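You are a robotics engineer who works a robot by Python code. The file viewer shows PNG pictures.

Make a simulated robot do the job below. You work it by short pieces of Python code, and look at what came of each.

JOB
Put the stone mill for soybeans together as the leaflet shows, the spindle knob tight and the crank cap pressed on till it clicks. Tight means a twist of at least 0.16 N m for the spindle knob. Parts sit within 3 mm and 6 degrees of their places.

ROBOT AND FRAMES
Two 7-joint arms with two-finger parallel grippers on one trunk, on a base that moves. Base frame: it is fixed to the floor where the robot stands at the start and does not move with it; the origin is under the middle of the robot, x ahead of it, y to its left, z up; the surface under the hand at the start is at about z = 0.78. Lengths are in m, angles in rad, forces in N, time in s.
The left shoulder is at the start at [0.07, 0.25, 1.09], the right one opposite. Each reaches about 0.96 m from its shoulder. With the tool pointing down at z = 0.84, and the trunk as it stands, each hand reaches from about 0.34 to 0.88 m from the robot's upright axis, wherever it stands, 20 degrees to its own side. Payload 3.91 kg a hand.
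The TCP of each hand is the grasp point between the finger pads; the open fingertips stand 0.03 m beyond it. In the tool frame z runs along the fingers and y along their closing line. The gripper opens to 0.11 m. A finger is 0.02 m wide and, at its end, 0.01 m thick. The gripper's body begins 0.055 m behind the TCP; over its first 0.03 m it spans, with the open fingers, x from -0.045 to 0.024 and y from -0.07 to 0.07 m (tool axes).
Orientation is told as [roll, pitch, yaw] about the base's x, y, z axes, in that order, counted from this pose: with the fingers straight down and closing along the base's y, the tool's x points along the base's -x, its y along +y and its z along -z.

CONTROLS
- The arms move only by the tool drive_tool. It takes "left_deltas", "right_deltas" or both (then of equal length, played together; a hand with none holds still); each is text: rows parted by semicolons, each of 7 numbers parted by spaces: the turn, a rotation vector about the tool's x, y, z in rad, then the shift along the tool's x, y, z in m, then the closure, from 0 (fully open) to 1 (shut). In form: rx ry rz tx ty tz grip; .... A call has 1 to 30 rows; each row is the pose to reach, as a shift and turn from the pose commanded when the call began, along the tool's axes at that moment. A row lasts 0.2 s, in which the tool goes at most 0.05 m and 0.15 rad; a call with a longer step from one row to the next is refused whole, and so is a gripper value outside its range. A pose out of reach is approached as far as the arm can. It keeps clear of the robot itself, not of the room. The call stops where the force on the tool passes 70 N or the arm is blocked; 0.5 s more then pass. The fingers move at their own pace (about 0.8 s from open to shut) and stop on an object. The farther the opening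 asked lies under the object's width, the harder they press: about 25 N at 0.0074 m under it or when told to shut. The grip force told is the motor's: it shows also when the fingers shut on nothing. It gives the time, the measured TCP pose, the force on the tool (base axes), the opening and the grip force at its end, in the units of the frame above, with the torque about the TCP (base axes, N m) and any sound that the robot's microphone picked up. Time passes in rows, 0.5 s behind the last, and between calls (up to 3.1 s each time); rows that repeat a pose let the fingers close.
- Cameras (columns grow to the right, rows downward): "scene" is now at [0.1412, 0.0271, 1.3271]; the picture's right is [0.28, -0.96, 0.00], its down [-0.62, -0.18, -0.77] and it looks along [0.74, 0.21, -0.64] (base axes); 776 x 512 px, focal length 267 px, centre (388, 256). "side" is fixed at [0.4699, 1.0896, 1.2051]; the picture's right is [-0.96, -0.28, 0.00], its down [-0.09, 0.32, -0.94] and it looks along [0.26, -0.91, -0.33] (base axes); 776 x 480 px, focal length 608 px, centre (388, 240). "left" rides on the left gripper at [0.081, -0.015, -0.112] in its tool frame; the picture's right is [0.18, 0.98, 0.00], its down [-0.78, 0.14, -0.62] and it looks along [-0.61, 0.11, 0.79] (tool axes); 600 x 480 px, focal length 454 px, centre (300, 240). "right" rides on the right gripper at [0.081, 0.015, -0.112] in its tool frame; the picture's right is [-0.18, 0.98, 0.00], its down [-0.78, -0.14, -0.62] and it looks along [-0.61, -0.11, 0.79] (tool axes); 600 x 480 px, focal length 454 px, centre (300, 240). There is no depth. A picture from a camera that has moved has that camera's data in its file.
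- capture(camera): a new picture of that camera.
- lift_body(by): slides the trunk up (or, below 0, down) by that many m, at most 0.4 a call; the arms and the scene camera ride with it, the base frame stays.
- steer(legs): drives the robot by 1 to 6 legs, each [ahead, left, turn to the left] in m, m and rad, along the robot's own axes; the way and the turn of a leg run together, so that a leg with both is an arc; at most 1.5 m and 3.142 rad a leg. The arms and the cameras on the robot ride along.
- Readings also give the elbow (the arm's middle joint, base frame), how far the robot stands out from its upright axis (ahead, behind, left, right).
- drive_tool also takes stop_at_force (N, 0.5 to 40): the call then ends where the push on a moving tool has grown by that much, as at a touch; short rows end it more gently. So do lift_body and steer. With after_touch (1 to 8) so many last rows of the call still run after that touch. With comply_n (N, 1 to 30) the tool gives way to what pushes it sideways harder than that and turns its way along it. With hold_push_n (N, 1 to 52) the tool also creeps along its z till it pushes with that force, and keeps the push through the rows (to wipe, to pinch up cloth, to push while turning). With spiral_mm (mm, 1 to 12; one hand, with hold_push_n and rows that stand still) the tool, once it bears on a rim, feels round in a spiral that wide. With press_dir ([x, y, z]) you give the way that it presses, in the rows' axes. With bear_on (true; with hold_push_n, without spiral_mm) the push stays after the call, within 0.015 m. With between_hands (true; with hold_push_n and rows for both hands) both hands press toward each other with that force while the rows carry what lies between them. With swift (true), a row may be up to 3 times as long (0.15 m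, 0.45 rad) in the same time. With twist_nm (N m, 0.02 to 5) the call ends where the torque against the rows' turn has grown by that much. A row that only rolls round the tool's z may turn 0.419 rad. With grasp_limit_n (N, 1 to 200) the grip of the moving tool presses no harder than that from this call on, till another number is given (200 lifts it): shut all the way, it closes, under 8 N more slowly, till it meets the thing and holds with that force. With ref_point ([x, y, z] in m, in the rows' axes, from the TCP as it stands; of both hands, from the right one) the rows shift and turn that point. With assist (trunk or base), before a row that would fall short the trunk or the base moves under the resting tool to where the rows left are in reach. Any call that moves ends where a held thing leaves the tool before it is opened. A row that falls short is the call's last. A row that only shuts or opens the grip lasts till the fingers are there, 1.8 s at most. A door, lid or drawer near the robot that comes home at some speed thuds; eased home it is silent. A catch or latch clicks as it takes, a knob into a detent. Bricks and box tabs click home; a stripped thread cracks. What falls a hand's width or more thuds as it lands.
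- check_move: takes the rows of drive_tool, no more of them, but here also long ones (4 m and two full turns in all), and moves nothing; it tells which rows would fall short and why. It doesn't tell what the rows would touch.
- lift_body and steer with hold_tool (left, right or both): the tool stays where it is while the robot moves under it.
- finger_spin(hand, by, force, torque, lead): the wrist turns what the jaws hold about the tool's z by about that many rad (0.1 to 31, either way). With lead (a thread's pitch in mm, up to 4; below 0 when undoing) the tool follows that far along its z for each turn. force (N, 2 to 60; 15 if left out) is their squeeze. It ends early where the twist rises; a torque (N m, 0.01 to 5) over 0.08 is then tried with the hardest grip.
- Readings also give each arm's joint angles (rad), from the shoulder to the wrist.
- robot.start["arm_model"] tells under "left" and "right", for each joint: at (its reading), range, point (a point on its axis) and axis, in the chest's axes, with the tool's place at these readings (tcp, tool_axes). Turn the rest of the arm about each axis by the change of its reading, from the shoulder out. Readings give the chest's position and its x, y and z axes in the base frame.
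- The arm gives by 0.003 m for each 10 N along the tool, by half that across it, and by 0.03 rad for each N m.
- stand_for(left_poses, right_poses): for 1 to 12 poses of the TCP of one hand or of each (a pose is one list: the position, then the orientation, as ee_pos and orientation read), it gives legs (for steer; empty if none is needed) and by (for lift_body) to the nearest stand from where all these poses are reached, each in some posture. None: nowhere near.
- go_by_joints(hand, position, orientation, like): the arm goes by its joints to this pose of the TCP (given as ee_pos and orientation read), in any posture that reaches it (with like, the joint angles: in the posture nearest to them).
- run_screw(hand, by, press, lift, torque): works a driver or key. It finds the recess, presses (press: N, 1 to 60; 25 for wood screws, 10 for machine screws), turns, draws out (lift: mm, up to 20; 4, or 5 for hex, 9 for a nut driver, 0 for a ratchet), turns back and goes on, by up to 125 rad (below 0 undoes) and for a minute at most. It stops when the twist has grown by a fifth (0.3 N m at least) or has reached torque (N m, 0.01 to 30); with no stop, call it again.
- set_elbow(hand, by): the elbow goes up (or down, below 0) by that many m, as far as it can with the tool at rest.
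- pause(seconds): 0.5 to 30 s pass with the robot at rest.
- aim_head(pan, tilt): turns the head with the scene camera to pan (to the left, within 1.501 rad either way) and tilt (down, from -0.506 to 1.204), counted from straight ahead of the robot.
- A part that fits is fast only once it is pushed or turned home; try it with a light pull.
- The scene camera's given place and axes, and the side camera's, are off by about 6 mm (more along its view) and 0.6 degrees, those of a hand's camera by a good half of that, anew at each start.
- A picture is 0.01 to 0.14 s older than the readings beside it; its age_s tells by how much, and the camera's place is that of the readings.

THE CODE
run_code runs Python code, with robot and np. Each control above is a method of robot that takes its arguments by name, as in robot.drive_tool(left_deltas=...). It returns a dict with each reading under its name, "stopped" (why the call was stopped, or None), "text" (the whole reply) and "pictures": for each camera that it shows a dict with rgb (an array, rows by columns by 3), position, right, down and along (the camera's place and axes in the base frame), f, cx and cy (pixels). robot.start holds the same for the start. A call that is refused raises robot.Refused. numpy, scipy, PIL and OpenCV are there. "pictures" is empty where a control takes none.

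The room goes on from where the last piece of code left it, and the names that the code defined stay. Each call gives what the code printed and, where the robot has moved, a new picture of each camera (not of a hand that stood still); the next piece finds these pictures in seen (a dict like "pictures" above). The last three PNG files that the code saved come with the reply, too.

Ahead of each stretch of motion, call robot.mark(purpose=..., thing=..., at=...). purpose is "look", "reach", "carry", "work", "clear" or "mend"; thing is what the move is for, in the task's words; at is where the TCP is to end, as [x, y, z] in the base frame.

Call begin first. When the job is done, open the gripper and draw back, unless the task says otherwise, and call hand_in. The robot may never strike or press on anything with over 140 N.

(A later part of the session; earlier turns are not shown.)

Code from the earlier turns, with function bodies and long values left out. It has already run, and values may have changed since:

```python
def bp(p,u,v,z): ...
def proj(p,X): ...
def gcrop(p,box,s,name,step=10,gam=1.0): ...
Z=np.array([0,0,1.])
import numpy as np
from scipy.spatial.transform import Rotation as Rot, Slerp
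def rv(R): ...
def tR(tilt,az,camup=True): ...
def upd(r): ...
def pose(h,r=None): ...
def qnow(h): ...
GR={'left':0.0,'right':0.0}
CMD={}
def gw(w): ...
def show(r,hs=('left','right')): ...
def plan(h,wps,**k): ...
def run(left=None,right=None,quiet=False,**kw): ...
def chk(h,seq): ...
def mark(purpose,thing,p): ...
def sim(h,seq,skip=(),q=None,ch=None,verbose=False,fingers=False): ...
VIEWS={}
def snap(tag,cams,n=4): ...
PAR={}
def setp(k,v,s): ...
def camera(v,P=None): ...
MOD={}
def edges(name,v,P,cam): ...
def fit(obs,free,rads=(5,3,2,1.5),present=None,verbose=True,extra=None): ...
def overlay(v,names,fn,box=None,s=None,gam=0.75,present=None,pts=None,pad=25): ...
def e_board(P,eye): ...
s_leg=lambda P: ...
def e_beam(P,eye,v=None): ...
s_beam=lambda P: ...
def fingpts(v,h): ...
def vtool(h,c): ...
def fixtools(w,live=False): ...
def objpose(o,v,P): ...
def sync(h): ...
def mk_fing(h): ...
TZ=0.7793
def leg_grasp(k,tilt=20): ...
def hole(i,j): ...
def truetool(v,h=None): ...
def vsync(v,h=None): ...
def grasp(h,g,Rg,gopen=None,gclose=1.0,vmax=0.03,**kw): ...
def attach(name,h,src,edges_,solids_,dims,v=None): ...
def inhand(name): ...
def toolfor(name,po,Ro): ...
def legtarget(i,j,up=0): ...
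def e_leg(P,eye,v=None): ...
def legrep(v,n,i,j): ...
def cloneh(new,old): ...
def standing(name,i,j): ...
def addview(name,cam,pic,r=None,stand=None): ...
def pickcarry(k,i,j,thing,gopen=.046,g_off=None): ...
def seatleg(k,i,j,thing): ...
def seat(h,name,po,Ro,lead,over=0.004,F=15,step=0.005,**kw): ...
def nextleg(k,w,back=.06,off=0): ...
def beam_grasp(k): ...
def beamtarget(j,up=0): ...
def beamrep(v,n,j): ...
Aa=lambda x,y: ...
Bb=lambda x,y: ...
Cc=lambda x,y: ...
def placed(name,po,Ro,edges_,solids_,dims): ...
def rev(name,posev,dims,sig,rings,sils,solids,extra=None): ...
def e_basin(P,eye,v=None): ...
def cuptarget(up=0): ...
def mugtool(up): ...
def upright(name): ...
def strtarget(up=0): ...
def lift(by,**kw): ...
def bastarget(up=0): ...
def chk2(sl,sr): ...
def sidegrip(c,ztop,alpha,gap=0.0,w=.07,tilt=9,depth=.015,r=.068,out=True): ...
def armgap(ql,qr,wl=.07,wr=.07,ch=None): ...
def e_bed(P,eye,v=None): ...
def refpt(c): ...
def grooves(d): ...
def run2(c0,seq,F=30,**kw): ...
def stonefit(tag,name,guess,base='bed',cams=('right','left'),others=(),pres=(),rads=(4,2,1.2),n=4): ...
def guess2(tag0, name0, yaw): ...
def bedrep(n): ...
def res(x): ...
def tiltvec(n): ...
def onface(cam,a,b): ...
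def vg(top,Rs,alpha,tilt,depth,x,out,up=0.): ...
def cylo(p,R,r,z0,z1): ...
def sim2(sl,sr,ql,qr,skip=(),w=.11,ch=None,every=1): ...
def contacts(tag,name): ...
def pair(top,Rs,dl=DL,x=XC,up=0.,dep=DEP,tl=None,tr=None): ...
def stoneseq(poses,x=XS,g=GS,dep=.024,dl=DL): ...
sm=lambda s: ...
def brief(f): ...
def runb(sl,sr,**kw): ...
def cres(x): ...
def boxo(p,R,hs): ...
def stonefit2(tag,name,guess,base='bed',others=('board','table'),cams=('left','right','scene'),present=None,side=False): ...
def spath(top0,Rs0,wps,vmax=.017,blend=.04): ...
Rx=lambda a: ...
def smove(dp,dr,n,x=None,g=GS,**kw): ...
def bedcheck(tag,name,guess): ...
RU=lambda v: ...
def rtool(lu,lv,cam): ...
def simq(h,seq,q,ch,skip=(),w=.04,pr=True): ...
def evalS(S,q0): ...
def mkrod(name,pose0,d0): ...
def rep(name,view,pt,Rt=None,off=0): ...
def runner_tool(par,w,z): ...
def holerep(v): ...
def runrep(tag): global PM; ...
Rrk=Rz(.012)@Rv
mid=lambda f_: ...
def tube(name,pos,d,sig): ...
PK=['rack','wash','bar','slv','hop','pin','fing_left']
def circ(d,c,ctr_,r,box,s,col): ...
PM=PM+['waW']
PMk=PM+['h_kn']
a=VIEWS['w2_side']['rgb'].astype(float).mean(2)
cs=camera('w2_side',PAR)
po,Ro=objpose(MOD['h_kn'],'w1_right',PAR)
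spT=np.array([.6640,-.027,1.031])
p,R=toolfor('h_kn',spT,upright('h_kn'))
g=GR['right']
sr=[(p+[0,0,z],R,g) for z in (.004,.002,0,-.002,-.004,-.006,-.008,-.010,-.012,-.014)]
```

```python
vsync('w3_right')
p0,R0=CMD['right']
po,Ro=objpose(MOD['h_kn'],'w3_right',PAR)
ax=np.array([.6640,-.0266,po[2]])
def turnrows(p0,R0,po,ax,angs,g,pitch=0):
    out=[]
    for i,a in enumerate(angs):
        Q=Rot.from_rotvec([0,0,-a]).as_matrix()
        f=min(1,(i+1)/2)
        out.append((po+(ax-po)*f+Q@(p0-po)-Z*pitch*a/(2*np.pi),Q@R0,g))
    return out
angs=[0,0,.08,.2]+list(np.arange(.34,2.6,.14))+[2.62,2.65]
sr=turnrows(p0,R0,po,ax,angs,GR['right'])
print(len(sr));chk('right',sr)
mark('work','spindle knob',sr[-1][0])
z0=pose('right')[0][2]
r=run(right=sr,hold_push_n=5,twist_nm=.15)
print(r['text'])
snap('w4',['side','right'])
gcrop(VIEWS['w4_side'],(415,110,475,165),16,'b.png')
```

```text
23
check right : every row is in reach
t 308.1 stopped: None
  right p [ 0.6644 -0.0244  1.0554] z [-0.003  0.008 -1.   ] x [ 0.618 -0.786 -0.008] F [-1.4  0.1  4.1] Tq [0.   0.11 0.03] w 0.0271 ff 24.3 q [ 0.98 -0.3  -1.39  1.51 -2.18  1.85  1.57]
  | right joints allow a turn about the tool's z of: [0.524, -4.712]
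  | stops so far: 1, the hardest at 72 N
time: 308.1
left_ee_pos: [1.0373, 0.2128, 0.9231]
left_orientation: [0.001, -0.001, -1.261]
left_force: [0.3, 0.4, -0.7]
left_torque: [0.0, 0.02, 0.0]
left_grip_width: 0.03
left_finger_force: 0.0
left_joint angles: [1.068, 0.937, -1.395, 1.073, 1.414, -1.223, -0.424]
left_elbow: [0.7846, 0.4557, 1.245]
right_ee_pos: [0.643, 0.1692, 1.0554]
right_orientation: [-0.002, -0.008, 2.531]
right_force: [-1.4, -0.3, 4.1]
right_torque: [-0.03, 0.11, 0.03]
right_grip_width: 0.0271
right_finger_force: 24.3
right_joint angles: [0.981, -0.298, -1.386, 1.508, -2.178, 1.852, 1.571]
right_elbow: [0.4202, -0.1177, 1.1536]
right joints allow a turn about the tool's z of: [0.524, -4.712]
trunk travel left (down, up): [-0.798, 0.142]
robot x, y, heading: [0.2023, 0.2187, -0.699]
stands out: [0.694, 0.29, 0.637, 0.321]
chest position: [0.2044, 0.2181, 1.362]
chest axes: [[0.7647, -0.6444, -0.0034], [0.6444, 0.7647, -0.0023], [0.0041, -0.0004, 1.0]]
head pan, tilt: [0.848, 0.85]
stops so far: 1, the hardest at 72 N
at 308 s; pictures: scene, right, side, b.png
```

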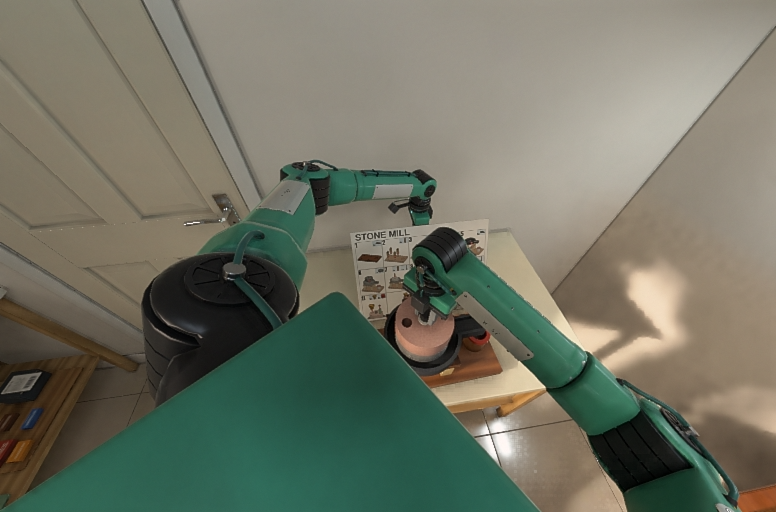

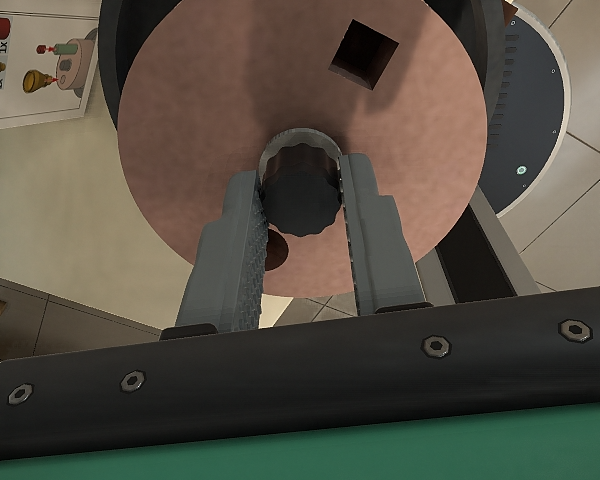

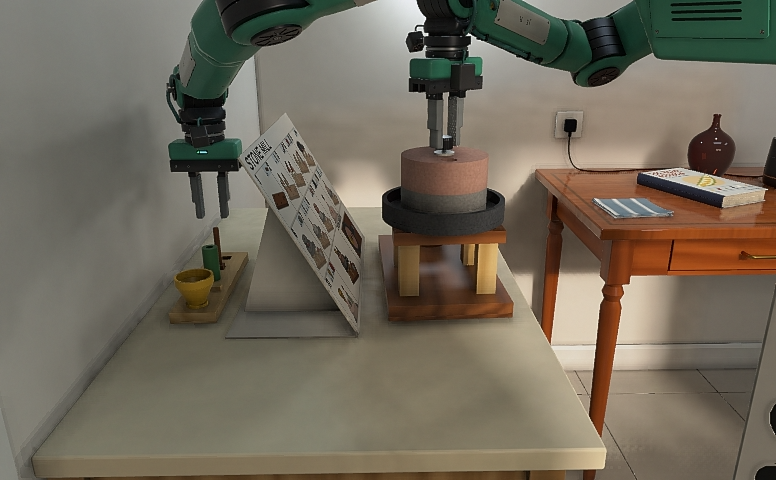

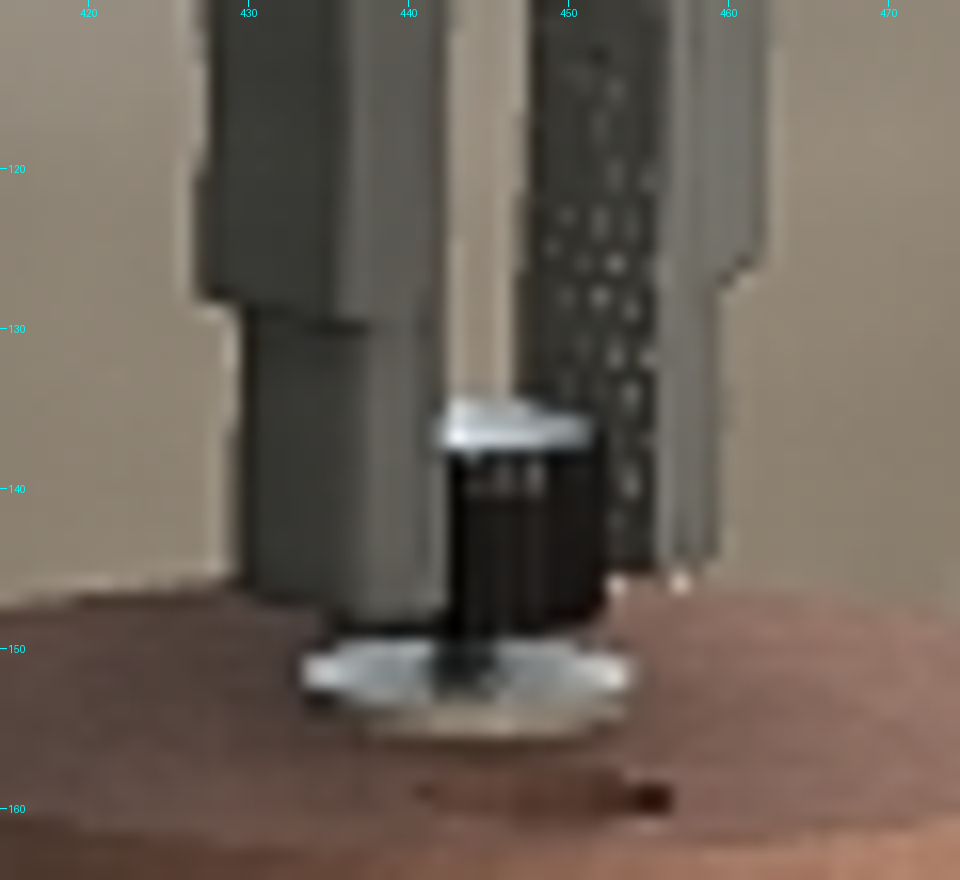

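```python
fit({'w4_right':['ruW','h_kn','fing_right','bas2']},['view_w4_right'],rads=(8,5,3,2,1.5),present=PMk)
rep('h_kn','w4_right',np.r_[spT[:2],1.017])
print(truetool('w4_right')[0],PAR['view_w4_right'])
mark('work','spindle knob',np.r_[spT[:2],1.051])
r=upd(robot.finger_spin(hand='right',by=11,force=15,torque=.24,lead=1.25));CMD.pop('right',None)
show(r);print(r['text'][:600])
snap('w5',['side','right'])
gcrop(VIEWS['w5_side'],(415,110,475,165),16,'b.png')
```

```text
{'w4_right': (273, 0.32)}
h_kn off mm [ 0.1507 -0.3336  4.9598] rot deg [ 0.0593  0.2525 -0.    ]
[ 0.6638 -0.0274  1.0559] [ 0.001  -0.0009 -0.0003  0.0008 -0.0007 -0.0022]
t 354.0 stopped: None
  left p [ 1.0548 -0.0969  0.9231] z [ 0.003 -0.001 -1.   ] x [-0.016  1.    -0.001] F [ 1.  -0.7  0.1] Tq [ 0.01  0.01 -0.01] w 0.03 ff 0.1 q [ 1.07  0.94 -1.4   1.08  1.41 -1.22 -0.42]
  right p [ 0.6627 -0.0272  1.0559] z [-0.002  0.012 -1.   ] x [0.799 0.602 0.006] F [-0.  -0.5  0.5] Tq [0.01 0.01 0.03] w 0.0421 ff 0.0 q [ 1.45 -0.3  -1.78  1.51 -1.67  1.39  0.19]
  | stops so far: 1, the hardest at 72 N
  | fingers rolled: 10.996
  | strokes: 5
time: 354.0
left_ee_pos: [1.0376, 0.213, 0.9231]
left_orientation: [0.003, -0.001, -1.261]
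left_force: [1.2, -0.4, 0.1]
left_mean force: [0.1, -0.13, -0.1]
left_torque: [0.01, 0.01, -0.01]
left_grip_width: 0.03
left_finger_force: 0.1
left_joint angles: [1.068, 0.937, -1.395, 1.075, 1.414, -1.222, -0.422]
left_elbow: [0.7841, 0.4575, 1.2457]
right_ee_pos: [0.6421, 0.1661, 1.0559]
right_orientation: [-0.011, 0.006, -2.202]
right_force: [0.1, -0.5, 0.5]
right_mean force: [0.2, 0.17, -0.15]
right_torque: [0.01, 0.01, 0.03]
right_grip_width: 0.0421
right_finger_force: 0.0
right_joint angles: [1.452
at 354 s; pictures: scene, right, side, b.png
```

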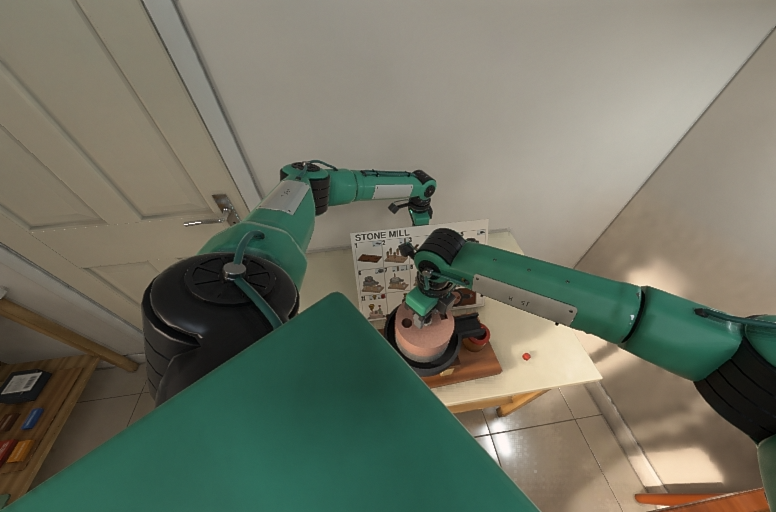

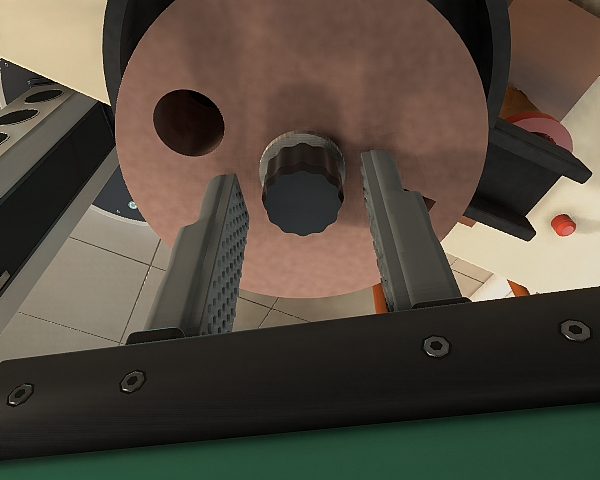

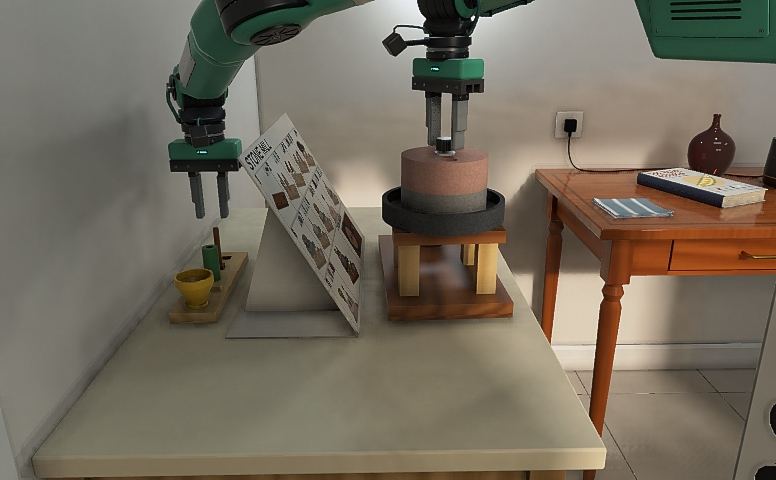

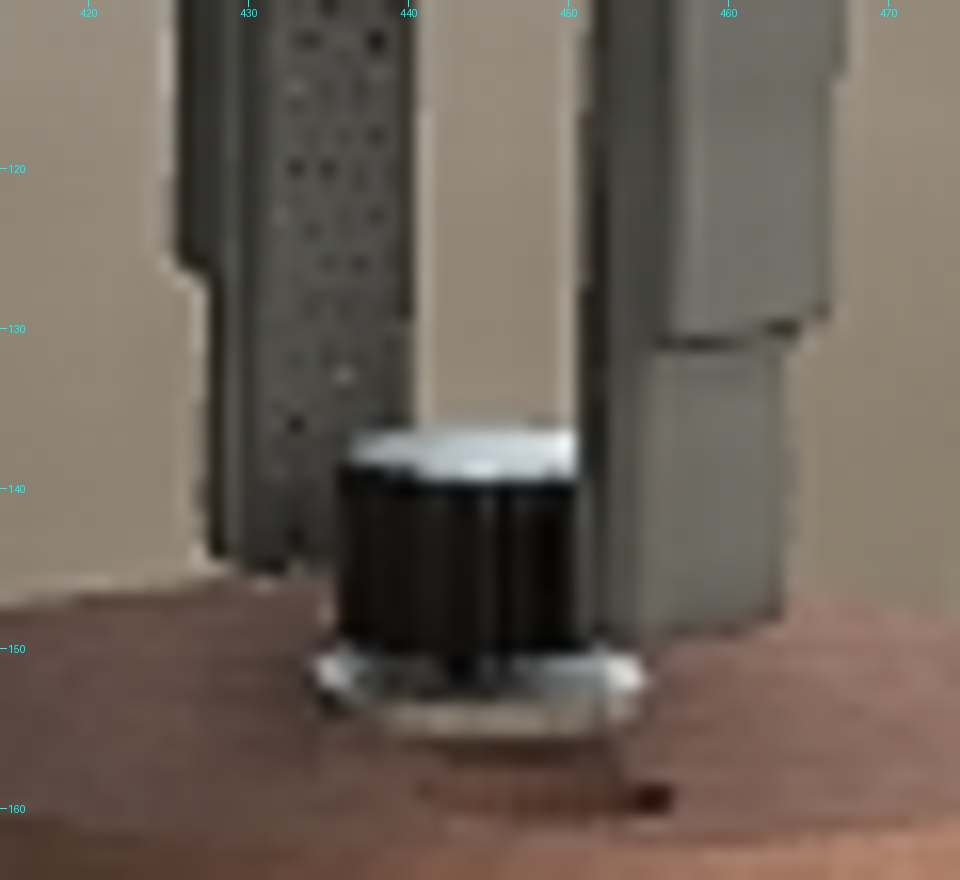

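```python
setp('knW',[.664,-.027,1.0195],[.002,.002,.002]);MOD['knW']=dict(MOD['knob'],pose='knW');PM=PM+['knW']
fit({'w5_right':['ruW','fing_right','bas2']},['view_w5_right'],rads=(8,5,3,2,1.5),present=PM)
fit({'w5_right':['knW','waW']},['knW','waW'],rads=(5,3,2,1.5),present=PM)
print(truetool('w5_right')[0],PAR['view_w5_right'])
overlay('w5_right',['ruW','waW','knW','fing_right'],'a.png',box=(110,0,500,310),s=3.3,present=PM)
print(r['text'][600:])
```

```text
{'w5_right': (352, 0.34)}
knW [ 0.6636 -0.0277  1.0213] +- [0.3 0.2 0.6]
waW [ 0.663  -0.0276  1.0141] +- [0.1 0.1 0.3]
{'w5_right': (110, 0.25)}
[ 0.6627 -0.0281  1.0548] [0.0013 0.0008 0.0012 0.001  0.0012 0.0008]
a.png w5_right box (110, 0, 500, 310) scale 3.300
, -0.295, -1.777, 1.513, -1.669, 1.386, 0.188]
right_elbow: [0.467, -0.1575, 1.3133]
trunk travel left (down, up): [-0.799, 0.141]
robot x, y, heading: [0.2023, 0.2187, -0.699]
stands out: [0.694, 0.29, 0.637, 0.321]
chest position: [0.2049, 0.2172, 1.3648]
chest axes: [[0.7647, -0.6444, -0.0039], [0.6444, 0.7647, -0.0026], [0.0047, -0.0005, 1.0]]
head pan, tilt: [0.848, 0.85]
stops so far: 1, the hardest at 72 N
fingers rolled: 10.996
strokes: 5
at 354 s; pictures: a.png
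```

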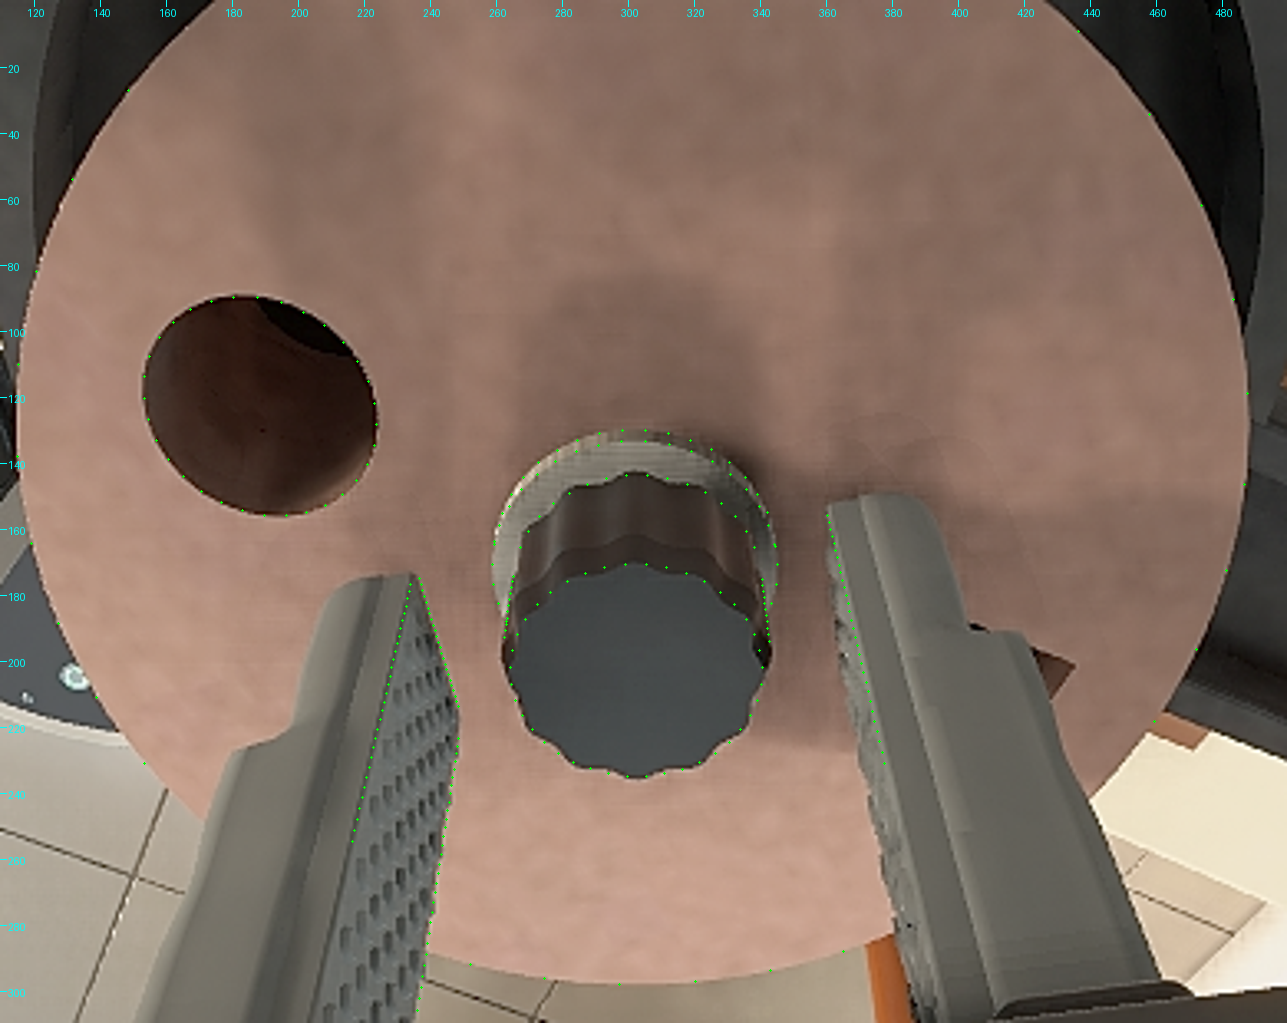

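```python
for v in ('w1_side','w3_side','w4_side','w5_side'):
    a=VIEWS[v]['rgb'].astype(float).mean(2)
    print(v,np.round(a[122:157,446:450].mean(1)).astype(int))
print(np.arange(122,157))
cs=camera('w5_side',PAR)
for z in (1.017,1.0195,1.022):
    print(z,proj(cs,np.array([.664,-.027,z+.0172])),proj(cs,np.array([.660,-.027+.0125,z+.0172])),proj(cs,np.array([.660,-.027+.0125,z])))
```

```text
w1_side [131 132 129 135 191 205  94  43  58  27  30  31  29  30  29  28  25  24 145 136 129 127 119 131  90  99  95  91 171 177 161 201 123 137  83]
w3_side [132 133 132 133 132 133 134 132 126 195 206 200  45  51  42  28  29  29  28  29  28  26  22  93  97  99  85  78 177 167 160 186 123 136  77]
w4_side [ 88  82  82  88  83  78  78  79  79  80  77  77  71 118 161 172  41  53  50  26  28  28  28  28  28  27  22  36 134 122 121 126 129 130  60]
w5_side [134 133 133 133 132 132 132 132 131 131 132 133 135 133 136 207 209 171  27  22  15  12  12  13  13  15  13  12  12  71  67  75 110 112  48]
[122 123 124 125 126 127 128 129 130 131 132 133 134 135 136 137 138 139 140 141 142 143 144 145 146 147 148 149 150 151 152 153 154 155 156]
1.017 [444.2894 140.7234] [447.7387 142.193 ] [447.4074 153.3207]
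1.0195 [444.3342 139.1135] [447.7872 140.5641] [447.4553 151.7118]
1.022 [444.3791 137.5007] [447.8358 138.9323] [447.5033 150.1   ]
at 354 s; pictures: none, as the robot has not moved
```

```python
mark('work','spindle knob',np.r_[spT[:2],1.052])
r=upd(robot.finger_spin(hand='right',by=22,force=15,torque=.24,lead=1.25));CMD.pop('right',None)
show(r);print(r['text'][-500:])
snap('w6',['side','right'])
gcrop(VIEWS['w6_side'],(415,110,475,165),16,'b.png')
a=VIEWS['w6_side']['rgb'].astype(float).mean(2);print(np.round(a[122:157,446:450].mean(1)).astype(int))
```

```text
t 417.3 stopped: the twist at the wrist rose to the torque asked for
  left p [ 1.0548 -0.0969  0.9232] z [ 0.003 -0.001 -1.   ] x [-0.016  1.    -0.001] F [ 0.9  0.5 -0.4] Tq [-0.01  0.01 -0.02] w 0.03 ff 0.1 q [ 1.07  0.94 -1.4   1.08  1.41 -1.22 -0.42]
  right p [ 0.6647 -0.0268  1.0531] z [-0.018  0.001 -1.   ] x [ 0.591  0.807 -0.01 ] F [-0.4  0.2 -0.4] Tq [0.02 0.03 0.01] w 0.0425 ff 0.0 q [ 1.49 -0.32 -1.82  1.5  -1.62  1.35 -0.11]
  | stops so far: 1, the hardest at 72 N
  | fingers rolled: 15.376
  | strokes: 8
  | stopped: the twist at the wrist rose to the torque asked for
815, 1.496, -1.621, 1.354, -0.106]
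right_elbow: [0.4696, -0.1486, 1.3274]
trunk travel left (down, up): [-0.799, 0.141]
robot x, y, heading: [0.2023, 0.2187, -0.699]
stands out: [0.694, 0.29, 0.637, 0.321]
chest position: [0.2049, 0.2173, 1.3648]
chest axes: [[0.7647, -0.6444, -0.0039], [0.6444, 0.7647, -0.0027], [0.0047, -0.0005, 1.0]]
head pan, tilt: [0.848, 0.85]
stops so far: 1, the hardest at 72 N
fingers rolled: 15.376
strokes: 8
stopped: the twist at the wrist rose to the torque asked for
[134 133 132 132 131 131 130 131 131 130 130 131 130 131 131 126 147 209 222 112  29  45  20  22  22  22  20  20  21  20  14  70 128 123  50]
at 417 s; pictures: scene, right, side, b.png
```

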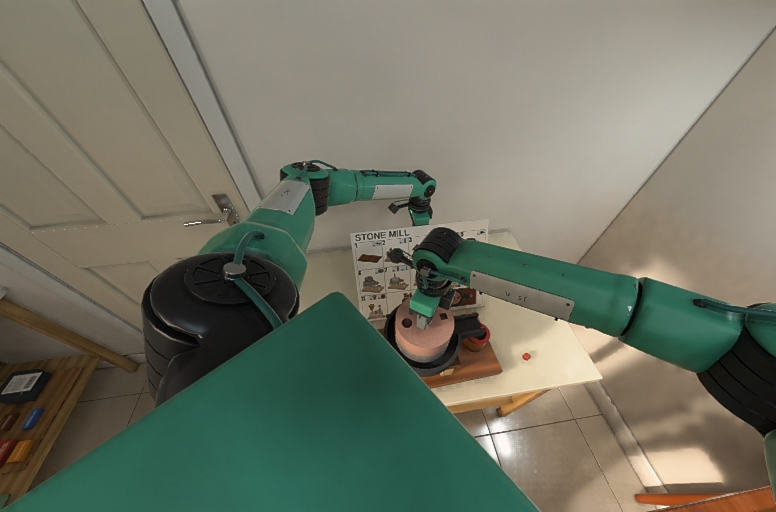

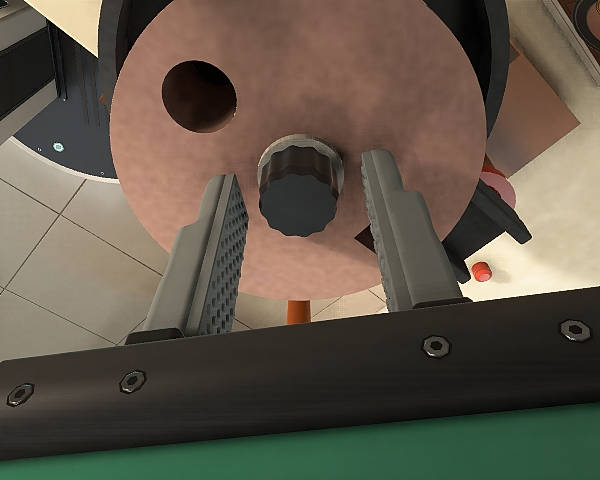

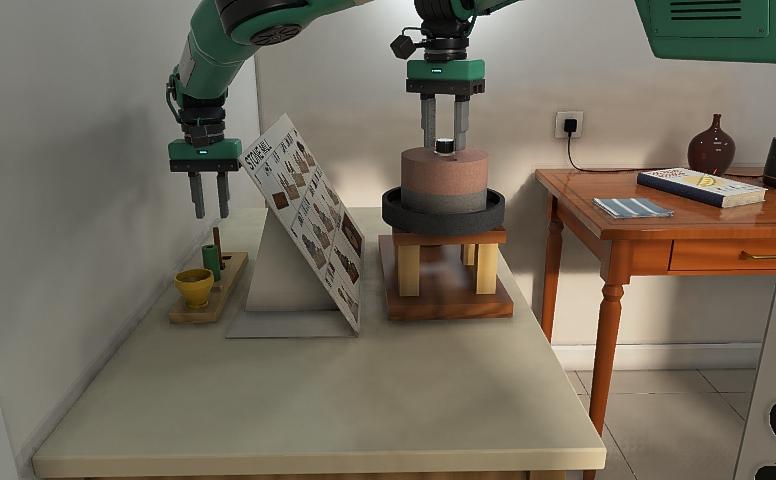

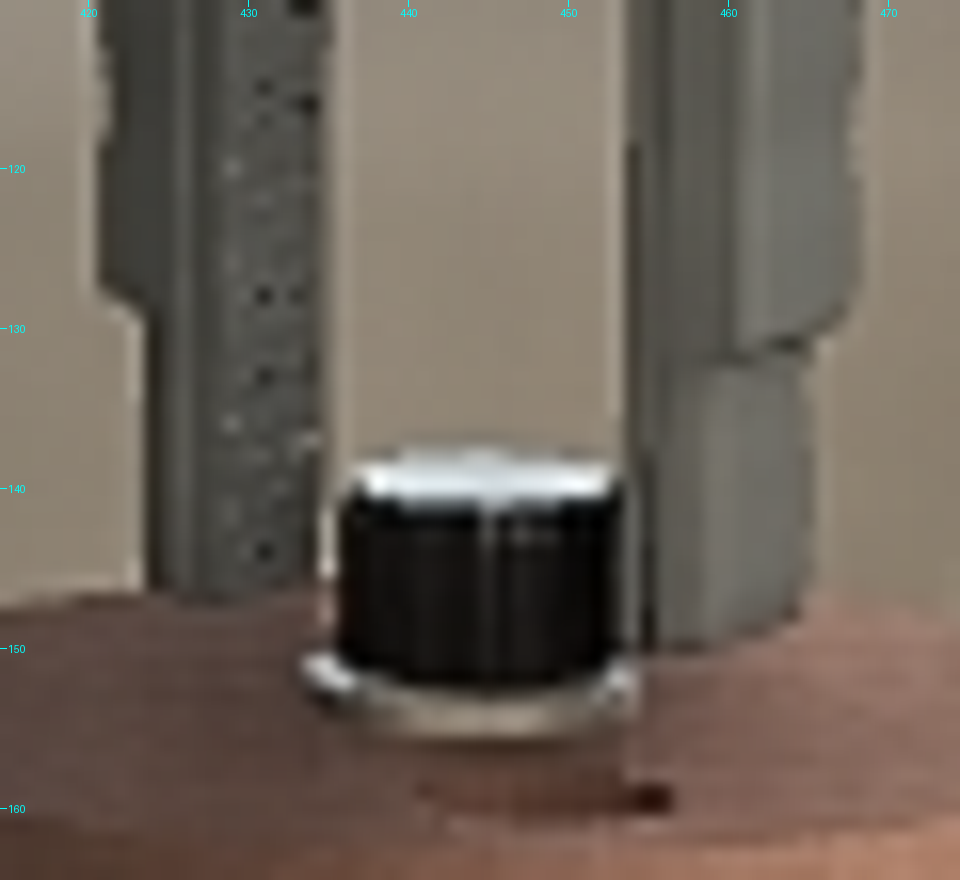

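```python
PAR['knW'][2]=1.017
fit({'w6_right':['ruW','fing_right','bas2']},['view_w6_right'],rads=(8,5,3,2,1.5),present=PM)
print(PAR['view_w6_right'])
fit({'w6_right':['knW','waW']},['knW','waW'],rads=(5,3,2,1.5),present=PM)
overlay('w6_right',['ruW','waW','knW','fing_right','bas2'],'a.png',box=(90,0,560,310),s=2.8,present=PM)
snap('x0',['left','side'])
PK=[k for k in PK if k!='wash']
print(PK,PAR['rack'],PAR['d_rack'],PAR['d_pin'],PAR['d_slv'])
fit({'x0_left':['rack','slv','pin','fing_left'],'u5_left':['rack','slv','hop','bar','fing_left']},['rack','slv','pin','hop','bar'],rads=(8,5,3,2,1.5),present=PK)
overlay('x0_left',['rack','slv','pin','fing_left'],'b.png',box=(200,0,400,230),s=5,present=PK)
gcrop(VIEWS['x0_left'],(260,55,330,190),9,'c.png',gam=.55)
```

```text
{'w6_right': (306, 0.35)}
[-0.0003 -0.0002  0.0013  0.0012  0.0021  0.    ]
knW [ 0.6637 -0.0275  1.0197] +- [0.3 0.2 0.6]
waW [ 0.6636 -0.0282  1.0141] +- [0.1 0.1 0.3]
{'w6_right': (110, 0.23)}
a.png w6_right box (90, 0, 560, 310) scale 2.800
['rack', 'bar', 'slv', 'hop', 'pin', 'fing_left'] [ 1.0523 -0.0473  0.7975  0.0119] [0.0351 0.1294 0.018 ] [0.0083 0.018  0.0049 0.0673] [0.0128 0.0576 0.0054]
rack [ 1.0511 -0.0498  0.7981  0.011 ] +- [0.1 0.5 0.5 1.5]
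slv [ 1.0513 -0.0498  0.7979] +- [0.1 0.2 0.2]
pin [ 1.051  -0.097   0.8097  0.0129] +- [ 0.1  0.7  1.4 25.1]
hop [1.0501 0.0503 0.7976] +- [0.1 0.1 0.3]
bar [ 1.0507 -0.0049  0.7975  0.0129] +- [0.1 0.1 0.2 2.5]
{'x0_left': (250, 0.34), 'u5_left': (359, 0.2)}
b.png x0_left box (200, 0, 400, 230) scale 5.000
at 417 s; pictures: a.png, b.png, c.png
```

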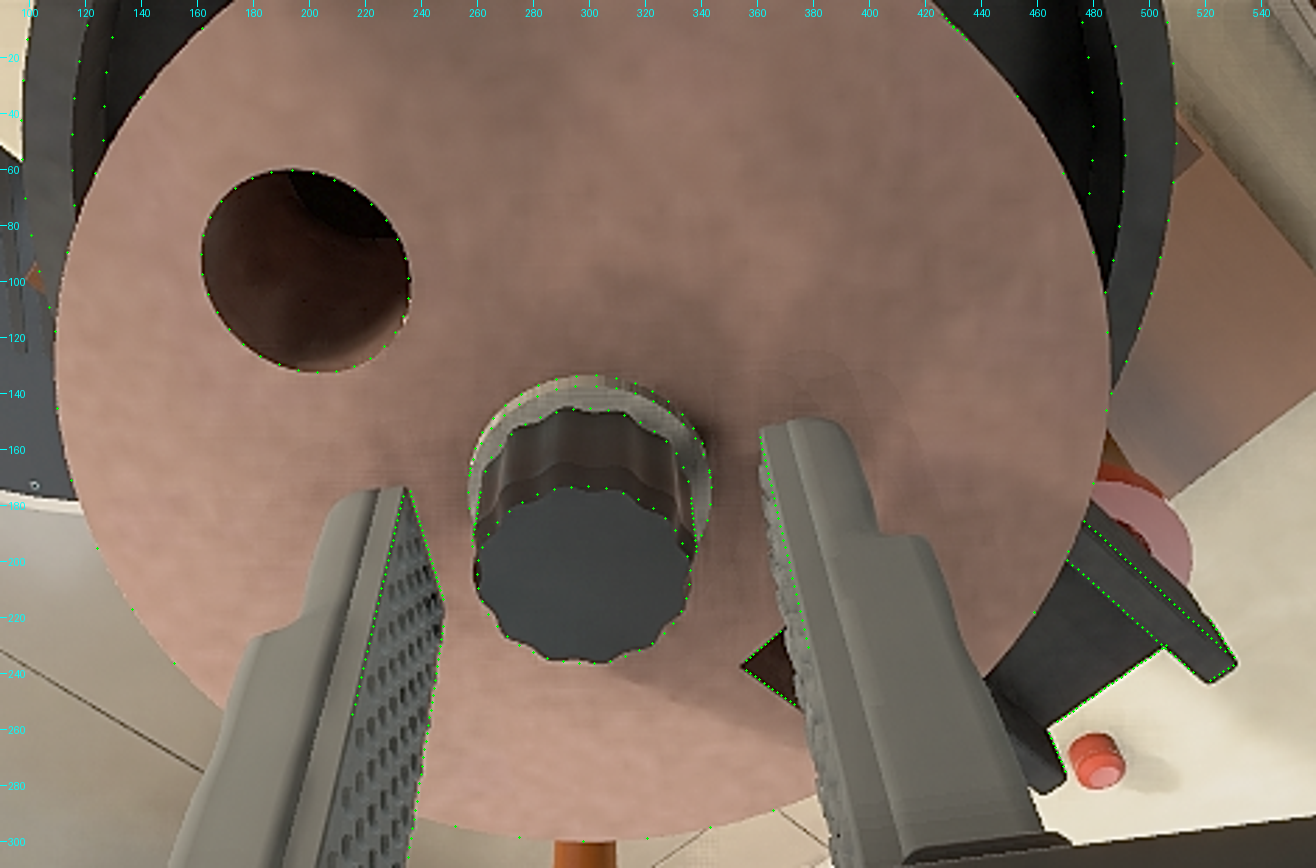

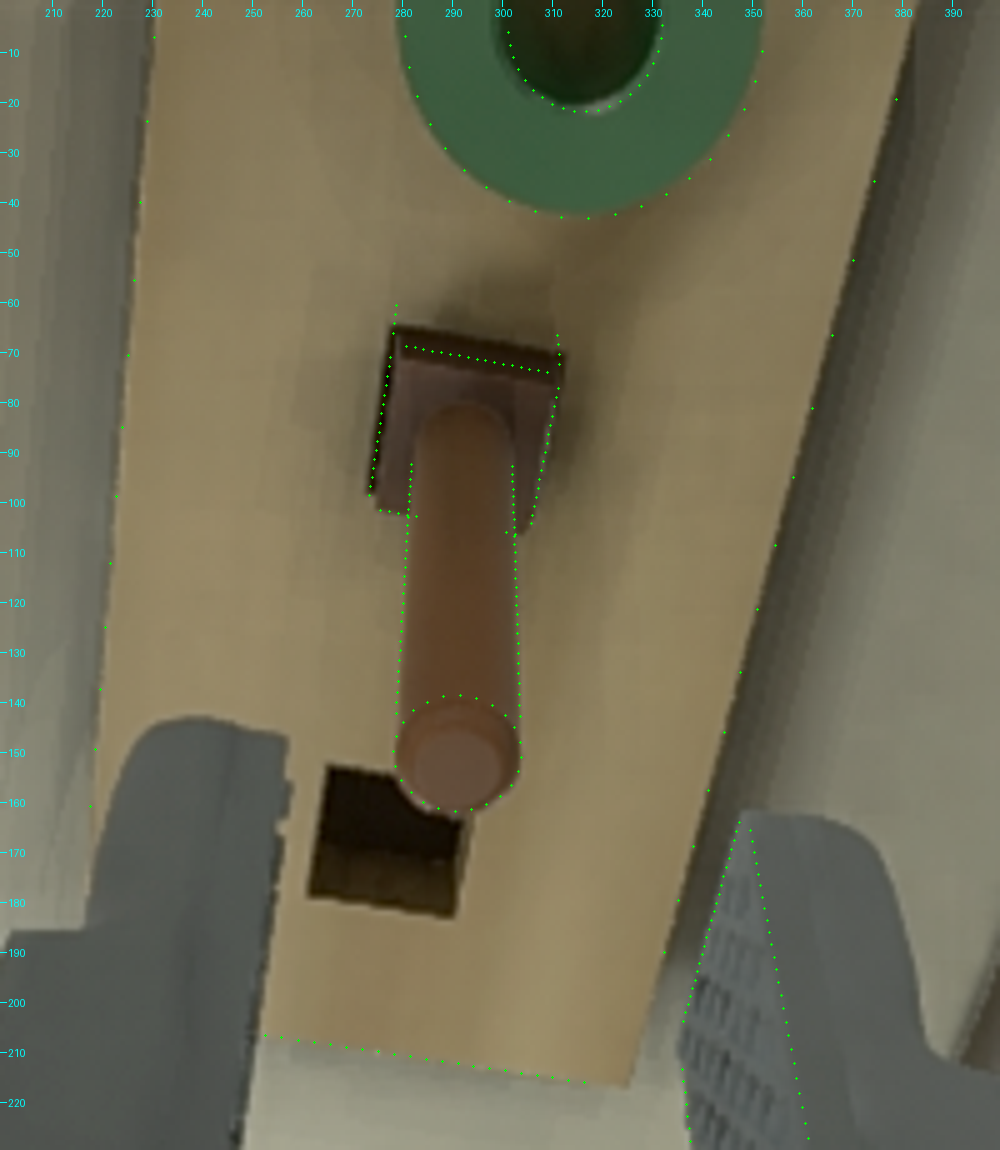

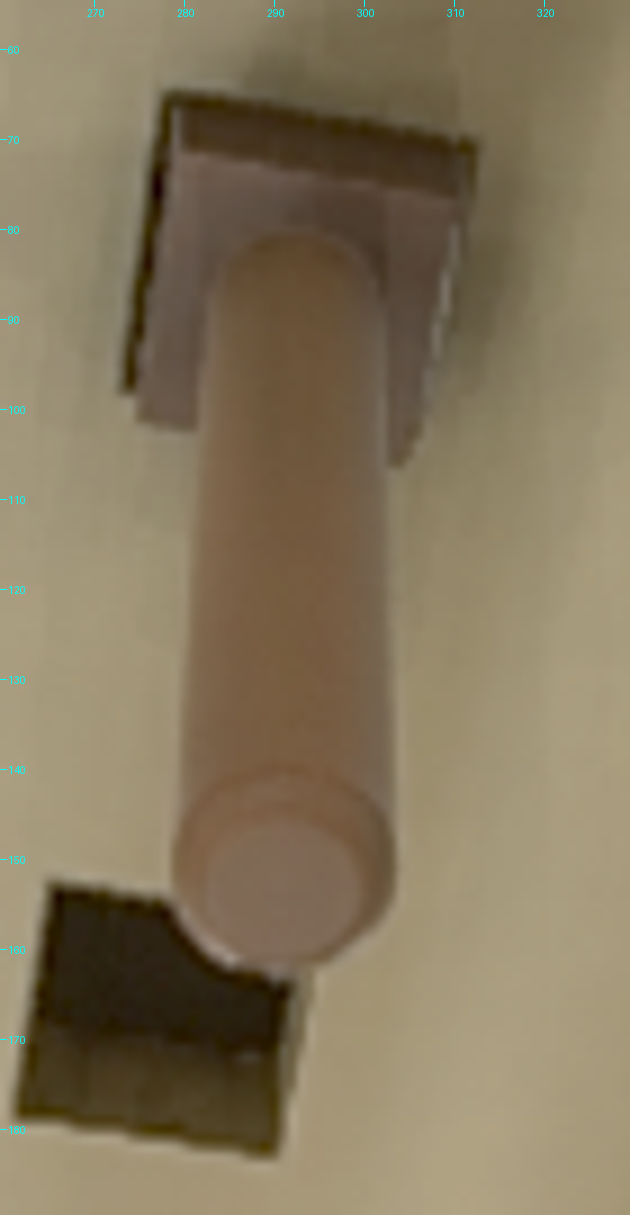

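```python
c=camera('x0_left',PAR)
for z in (.8035,.8055,.8075):
    P=np.array([bp(c,x,y,z) for x,y in((279.3,71.5),(310.5,76.8),(304.7,106.6),(274.6,101.5))])
    e=np.roll(P,-1,0)-P;print(z,P.mean(0),np.linalg.norm(e,axis=1)*1000,np.degrees(np.arctan2(e[:,1],e[:,0])))
P=np.array([bp(c,x,y,.7977) for x,y in((277.4,64.4),(313,70.2),(272.6,98.3))]);print(P,np.linalg.norm(P[1]-P[0]),np.linalg.norm(P[2]-P[0]))
for z in (.870,.872,.874,.876): print(bp(c,290.8,153.7,z))
overlay('x0_side',['rack','slv','pin','hop','bar'],'a.png',box=(165,215,255,325),s=10,present=PK)
```

```text
0.8035 [ 1.0516 -0.0999  0.8035] [15.8496 15.7747 15.9332 15.6612] [   1.5277  -89.0325 -178.8842   90.6589]
0.8055 [ 1.0515 -0.0992  0.8055] [15.7116 15.6373 15.7945 15.5248] [   1.5277  -89.0325 -178.8842   90.6589]
0.8075 [ 1.0514 -0.0985  0.8075] [15.5736 15.5    15.6558 15.3885] [   1.5277  -89.0325 -178.8842   90.6589]
[[ 1.0422 -0.0909  0.7977]
 [ 1.0606 -0.0902  0.7977]
 [ 1.0426 -0.1087  0.7977]] 0.01834790088180223 0.01785579911273275
[ 1.0517 -0.1015  0.87  ]
[ 1.0515 -0.1005  0.872 ]
[ 1.0513 -0.0995  0.874 ]
[ 1.0512 -0.0984  0.876 ]
a.png x0_side box (165, 215, 255, 325) scale 10.000
at 417 s; pictures: a.png
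```

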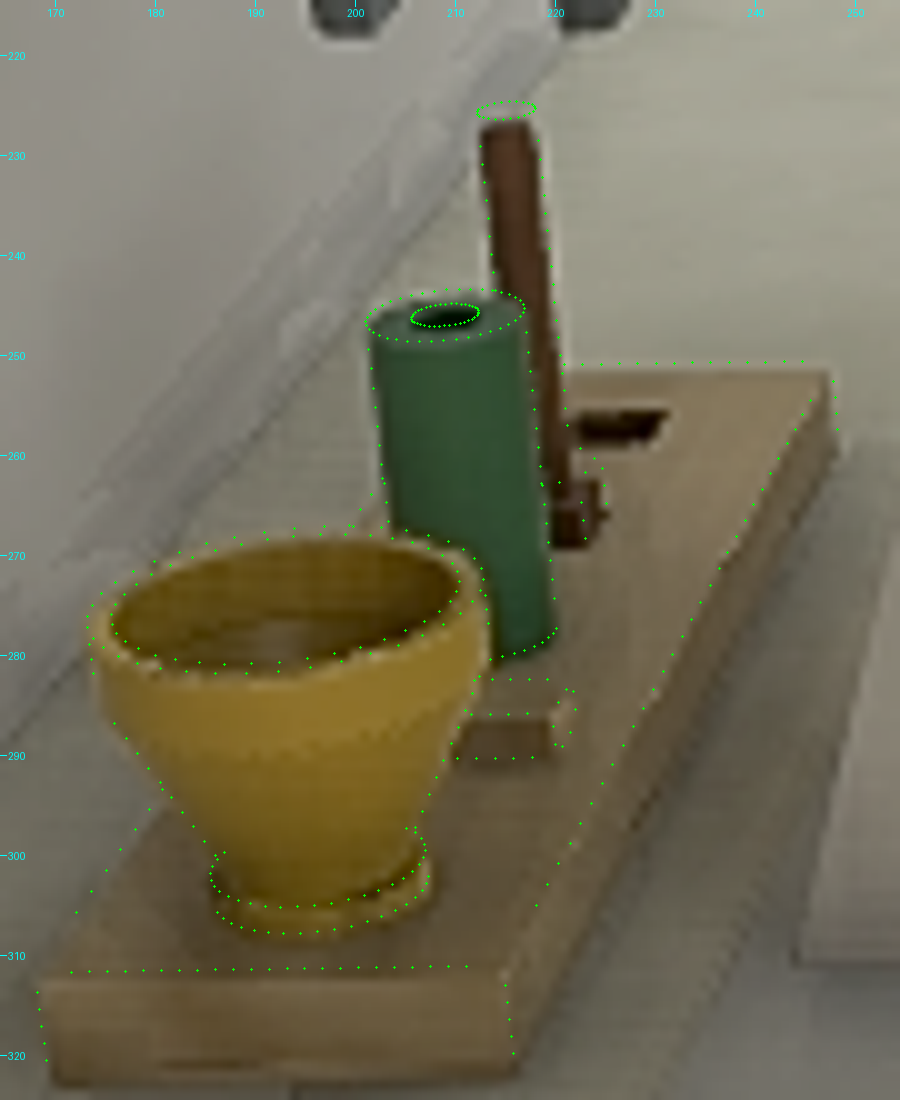

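```python
setp('pin',[1.0515,-.0993,.8053,.017],[.001,.001,.0003,.02]);setp('d_pin',[.00785,.018,.0049,.0685],[.0002,.003,.0002,.001])
vsync('x0_left');vsync('w6_right')
gP=np.array([1.0515,-.0993,.862])
print(PAR['cap'],PAR['d_cap'])
Rc=tR(0,92,True)
gC=np.r_[PAR['cap'][:2],TZ+.033]
pr,Rr=CMD['right']
sr=plan('right',[(pr+[0,0,.045],Rr,gw(.0425)),(np.array([.62,-.30,1.07]),Rc,gw(.036)),(np.array([.6141,-.348,.93]),Rc,gw(.034)),(gC+[0,0,.025],Rc,gw(.034))],blend=.05)
sl=plan('left',[(gP+[0,0,.02],Rrk,gw(.024)),(gP,Rrk,gw(.02))],n=9)
sl=sl+[sl[-1]]*(len(sr)-len(sl))
print(len(sl))
sim2(sl,sr,qnow('left'),qnow('right'),skip=('knob','spM','runM','pin'),w=.04)
sim('right',sr[4:],skip=('knob',),fingers=True)
chk2(sl,sr)
```

```text
vsync left [1.3184 1.7495 2.9805] [-0.0006 -0.0013  0.0024]
[ 0.6141 -0.348   0.7793] [0.0094 0.0158 0.0056]
15
L (0.0188, 'leaf', 'fore', 8) R (0.016, 'cap', 'fing', 14) gap (0.115, 'upper', 'cam', 0) ik 0.0002 [ 1.    0.83 -1.4   0.9   1.43 -1.13 -0.5 ] [ 1.19  0.03 -1.93  0.98 -1.71  1.06 -1.54]
sim right rows 11 worst (0.0142, 'cap', 'fing', 10) ikerr 0.0000 q [ 1.19  0.02 -1.94  0.98 -1.7   1.06 -1.54]
check2: every row is in reach
at 417 s; pictures: scene, side
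```

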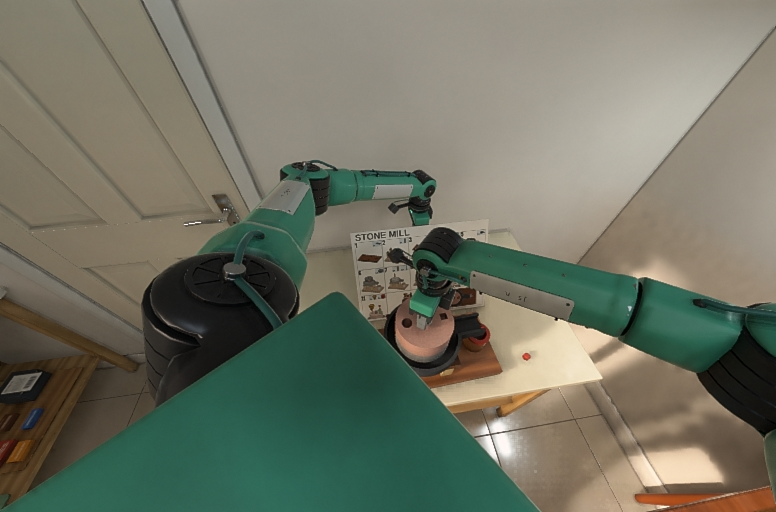

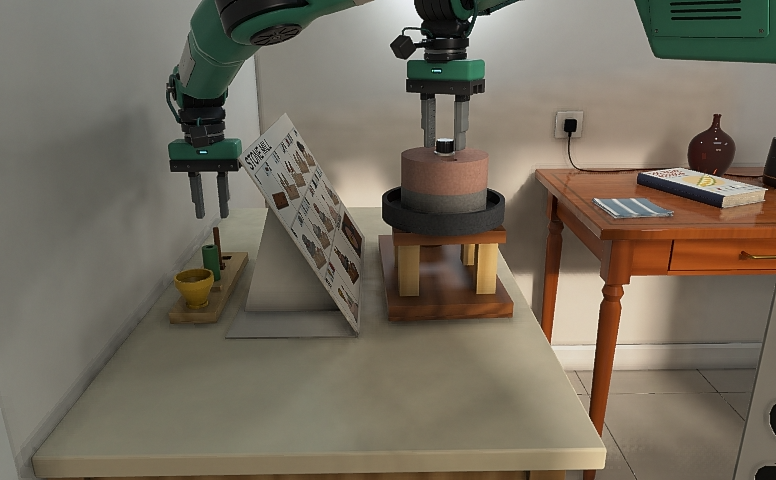

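```python
for s in sr[:4]: print((s[0]-pr)*1000,np.degrees(rv(s[1]@Rr.T)))
assert all(np.linalg.norm((s[0]-pr)[:2])<.003 or s[0][2]-pr[2]>.018 for s in sr[:5])
mark('reach','crank pin',gP)
r=run(left=sl+[sl[-1]],right=sr+[sr[-1]])
snap('x1',['left','right','side'])
fit({'x1_left':['rack','slv','pin','fing_left']},['view_x1_left'],rads=(6,4,2,1.5),present=PK)
p,R=truetool('x1_left');print((p-gP)*1000,np.degrees(rv(R@Rrk.T)),PAR['view_x1_left'])
overlay('x1_left',['rack','slv','pin','fing_left'],'a.png',box=(200,60,400,320),s=4,present=PK)
fit({'x1_right':['cap','fing_right']},['cap'],rads=(8,4,2,1.5),present=['cap','fing_right'])
overlay('x1_right',['cap','fing_right'],'b.png',box=(220,90,380,230),s=6,present=['cap','fing_right'])
```

```text
[-0.      0.     14.2117] [0. 0. 0.]
[ -2.0019 -12.1713  30.707 ] [ 0.0108 -0.0405  1.7132]
[ -7.0248 -42.7093  39.5231] [ 0.0378 -0.1422  6.0129]
[-13.8037 -83.924   36.3648] [ 0.0742 -0.2794 11.8164]
t 420.8 stopped: None
  left p [ 1.0521 -0.0977  0.8615] z [ 0.004  0.001 -1.   ] x [-0.013  1.     0.001] F [ 0.3 -0.3  0.7] Tq [ 0.01 -0.   -0.02] w 0.0202 ff 0.0 q [ 0.99  0.85 -1.38  0.93  1.41 -1.13 -0.48]
  right p [ 0.6133 -0.3474  0.8379] z [ 0.002 -0.002 -1.   ] x [-0.032  0.999 -0.002] F [ 0.9  0.3 -0.6] Tq [-0.01  0.03  0.  ] w 0.0343 ff 0.1 q [ 1.2   0.04 -1.92  1.02 -1.73  1.07 -1.51]
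  | left joints allow a turn about the tool's z of: [2.443, -3.491]
  | right joints allow a turn about the tool's z of: [4.538, -1.396]
  | stops so far: 1, the hardest at 72 N
{'x1_left': (307, 0.34)}
[ 0.6542 -0.4589 -0.7777] [ 0.0975  0.03   -0.1533] [ 0.0007  0.0006 -0.0001 -0.0003 -0.0026  0.0029]
a.png x1_left box (200, 60, 400, 320) scale 4.000
cap [ 0.6144 -0.3477  0.7796] +- [0.1 0.3 0.5]
{'x1_right': (143, 0.27)}
b.png x1_right box (220, 90, 380, 230) scale 6.000
at 421 s; pictures: scene, right, left, side, a.png, b.png
```

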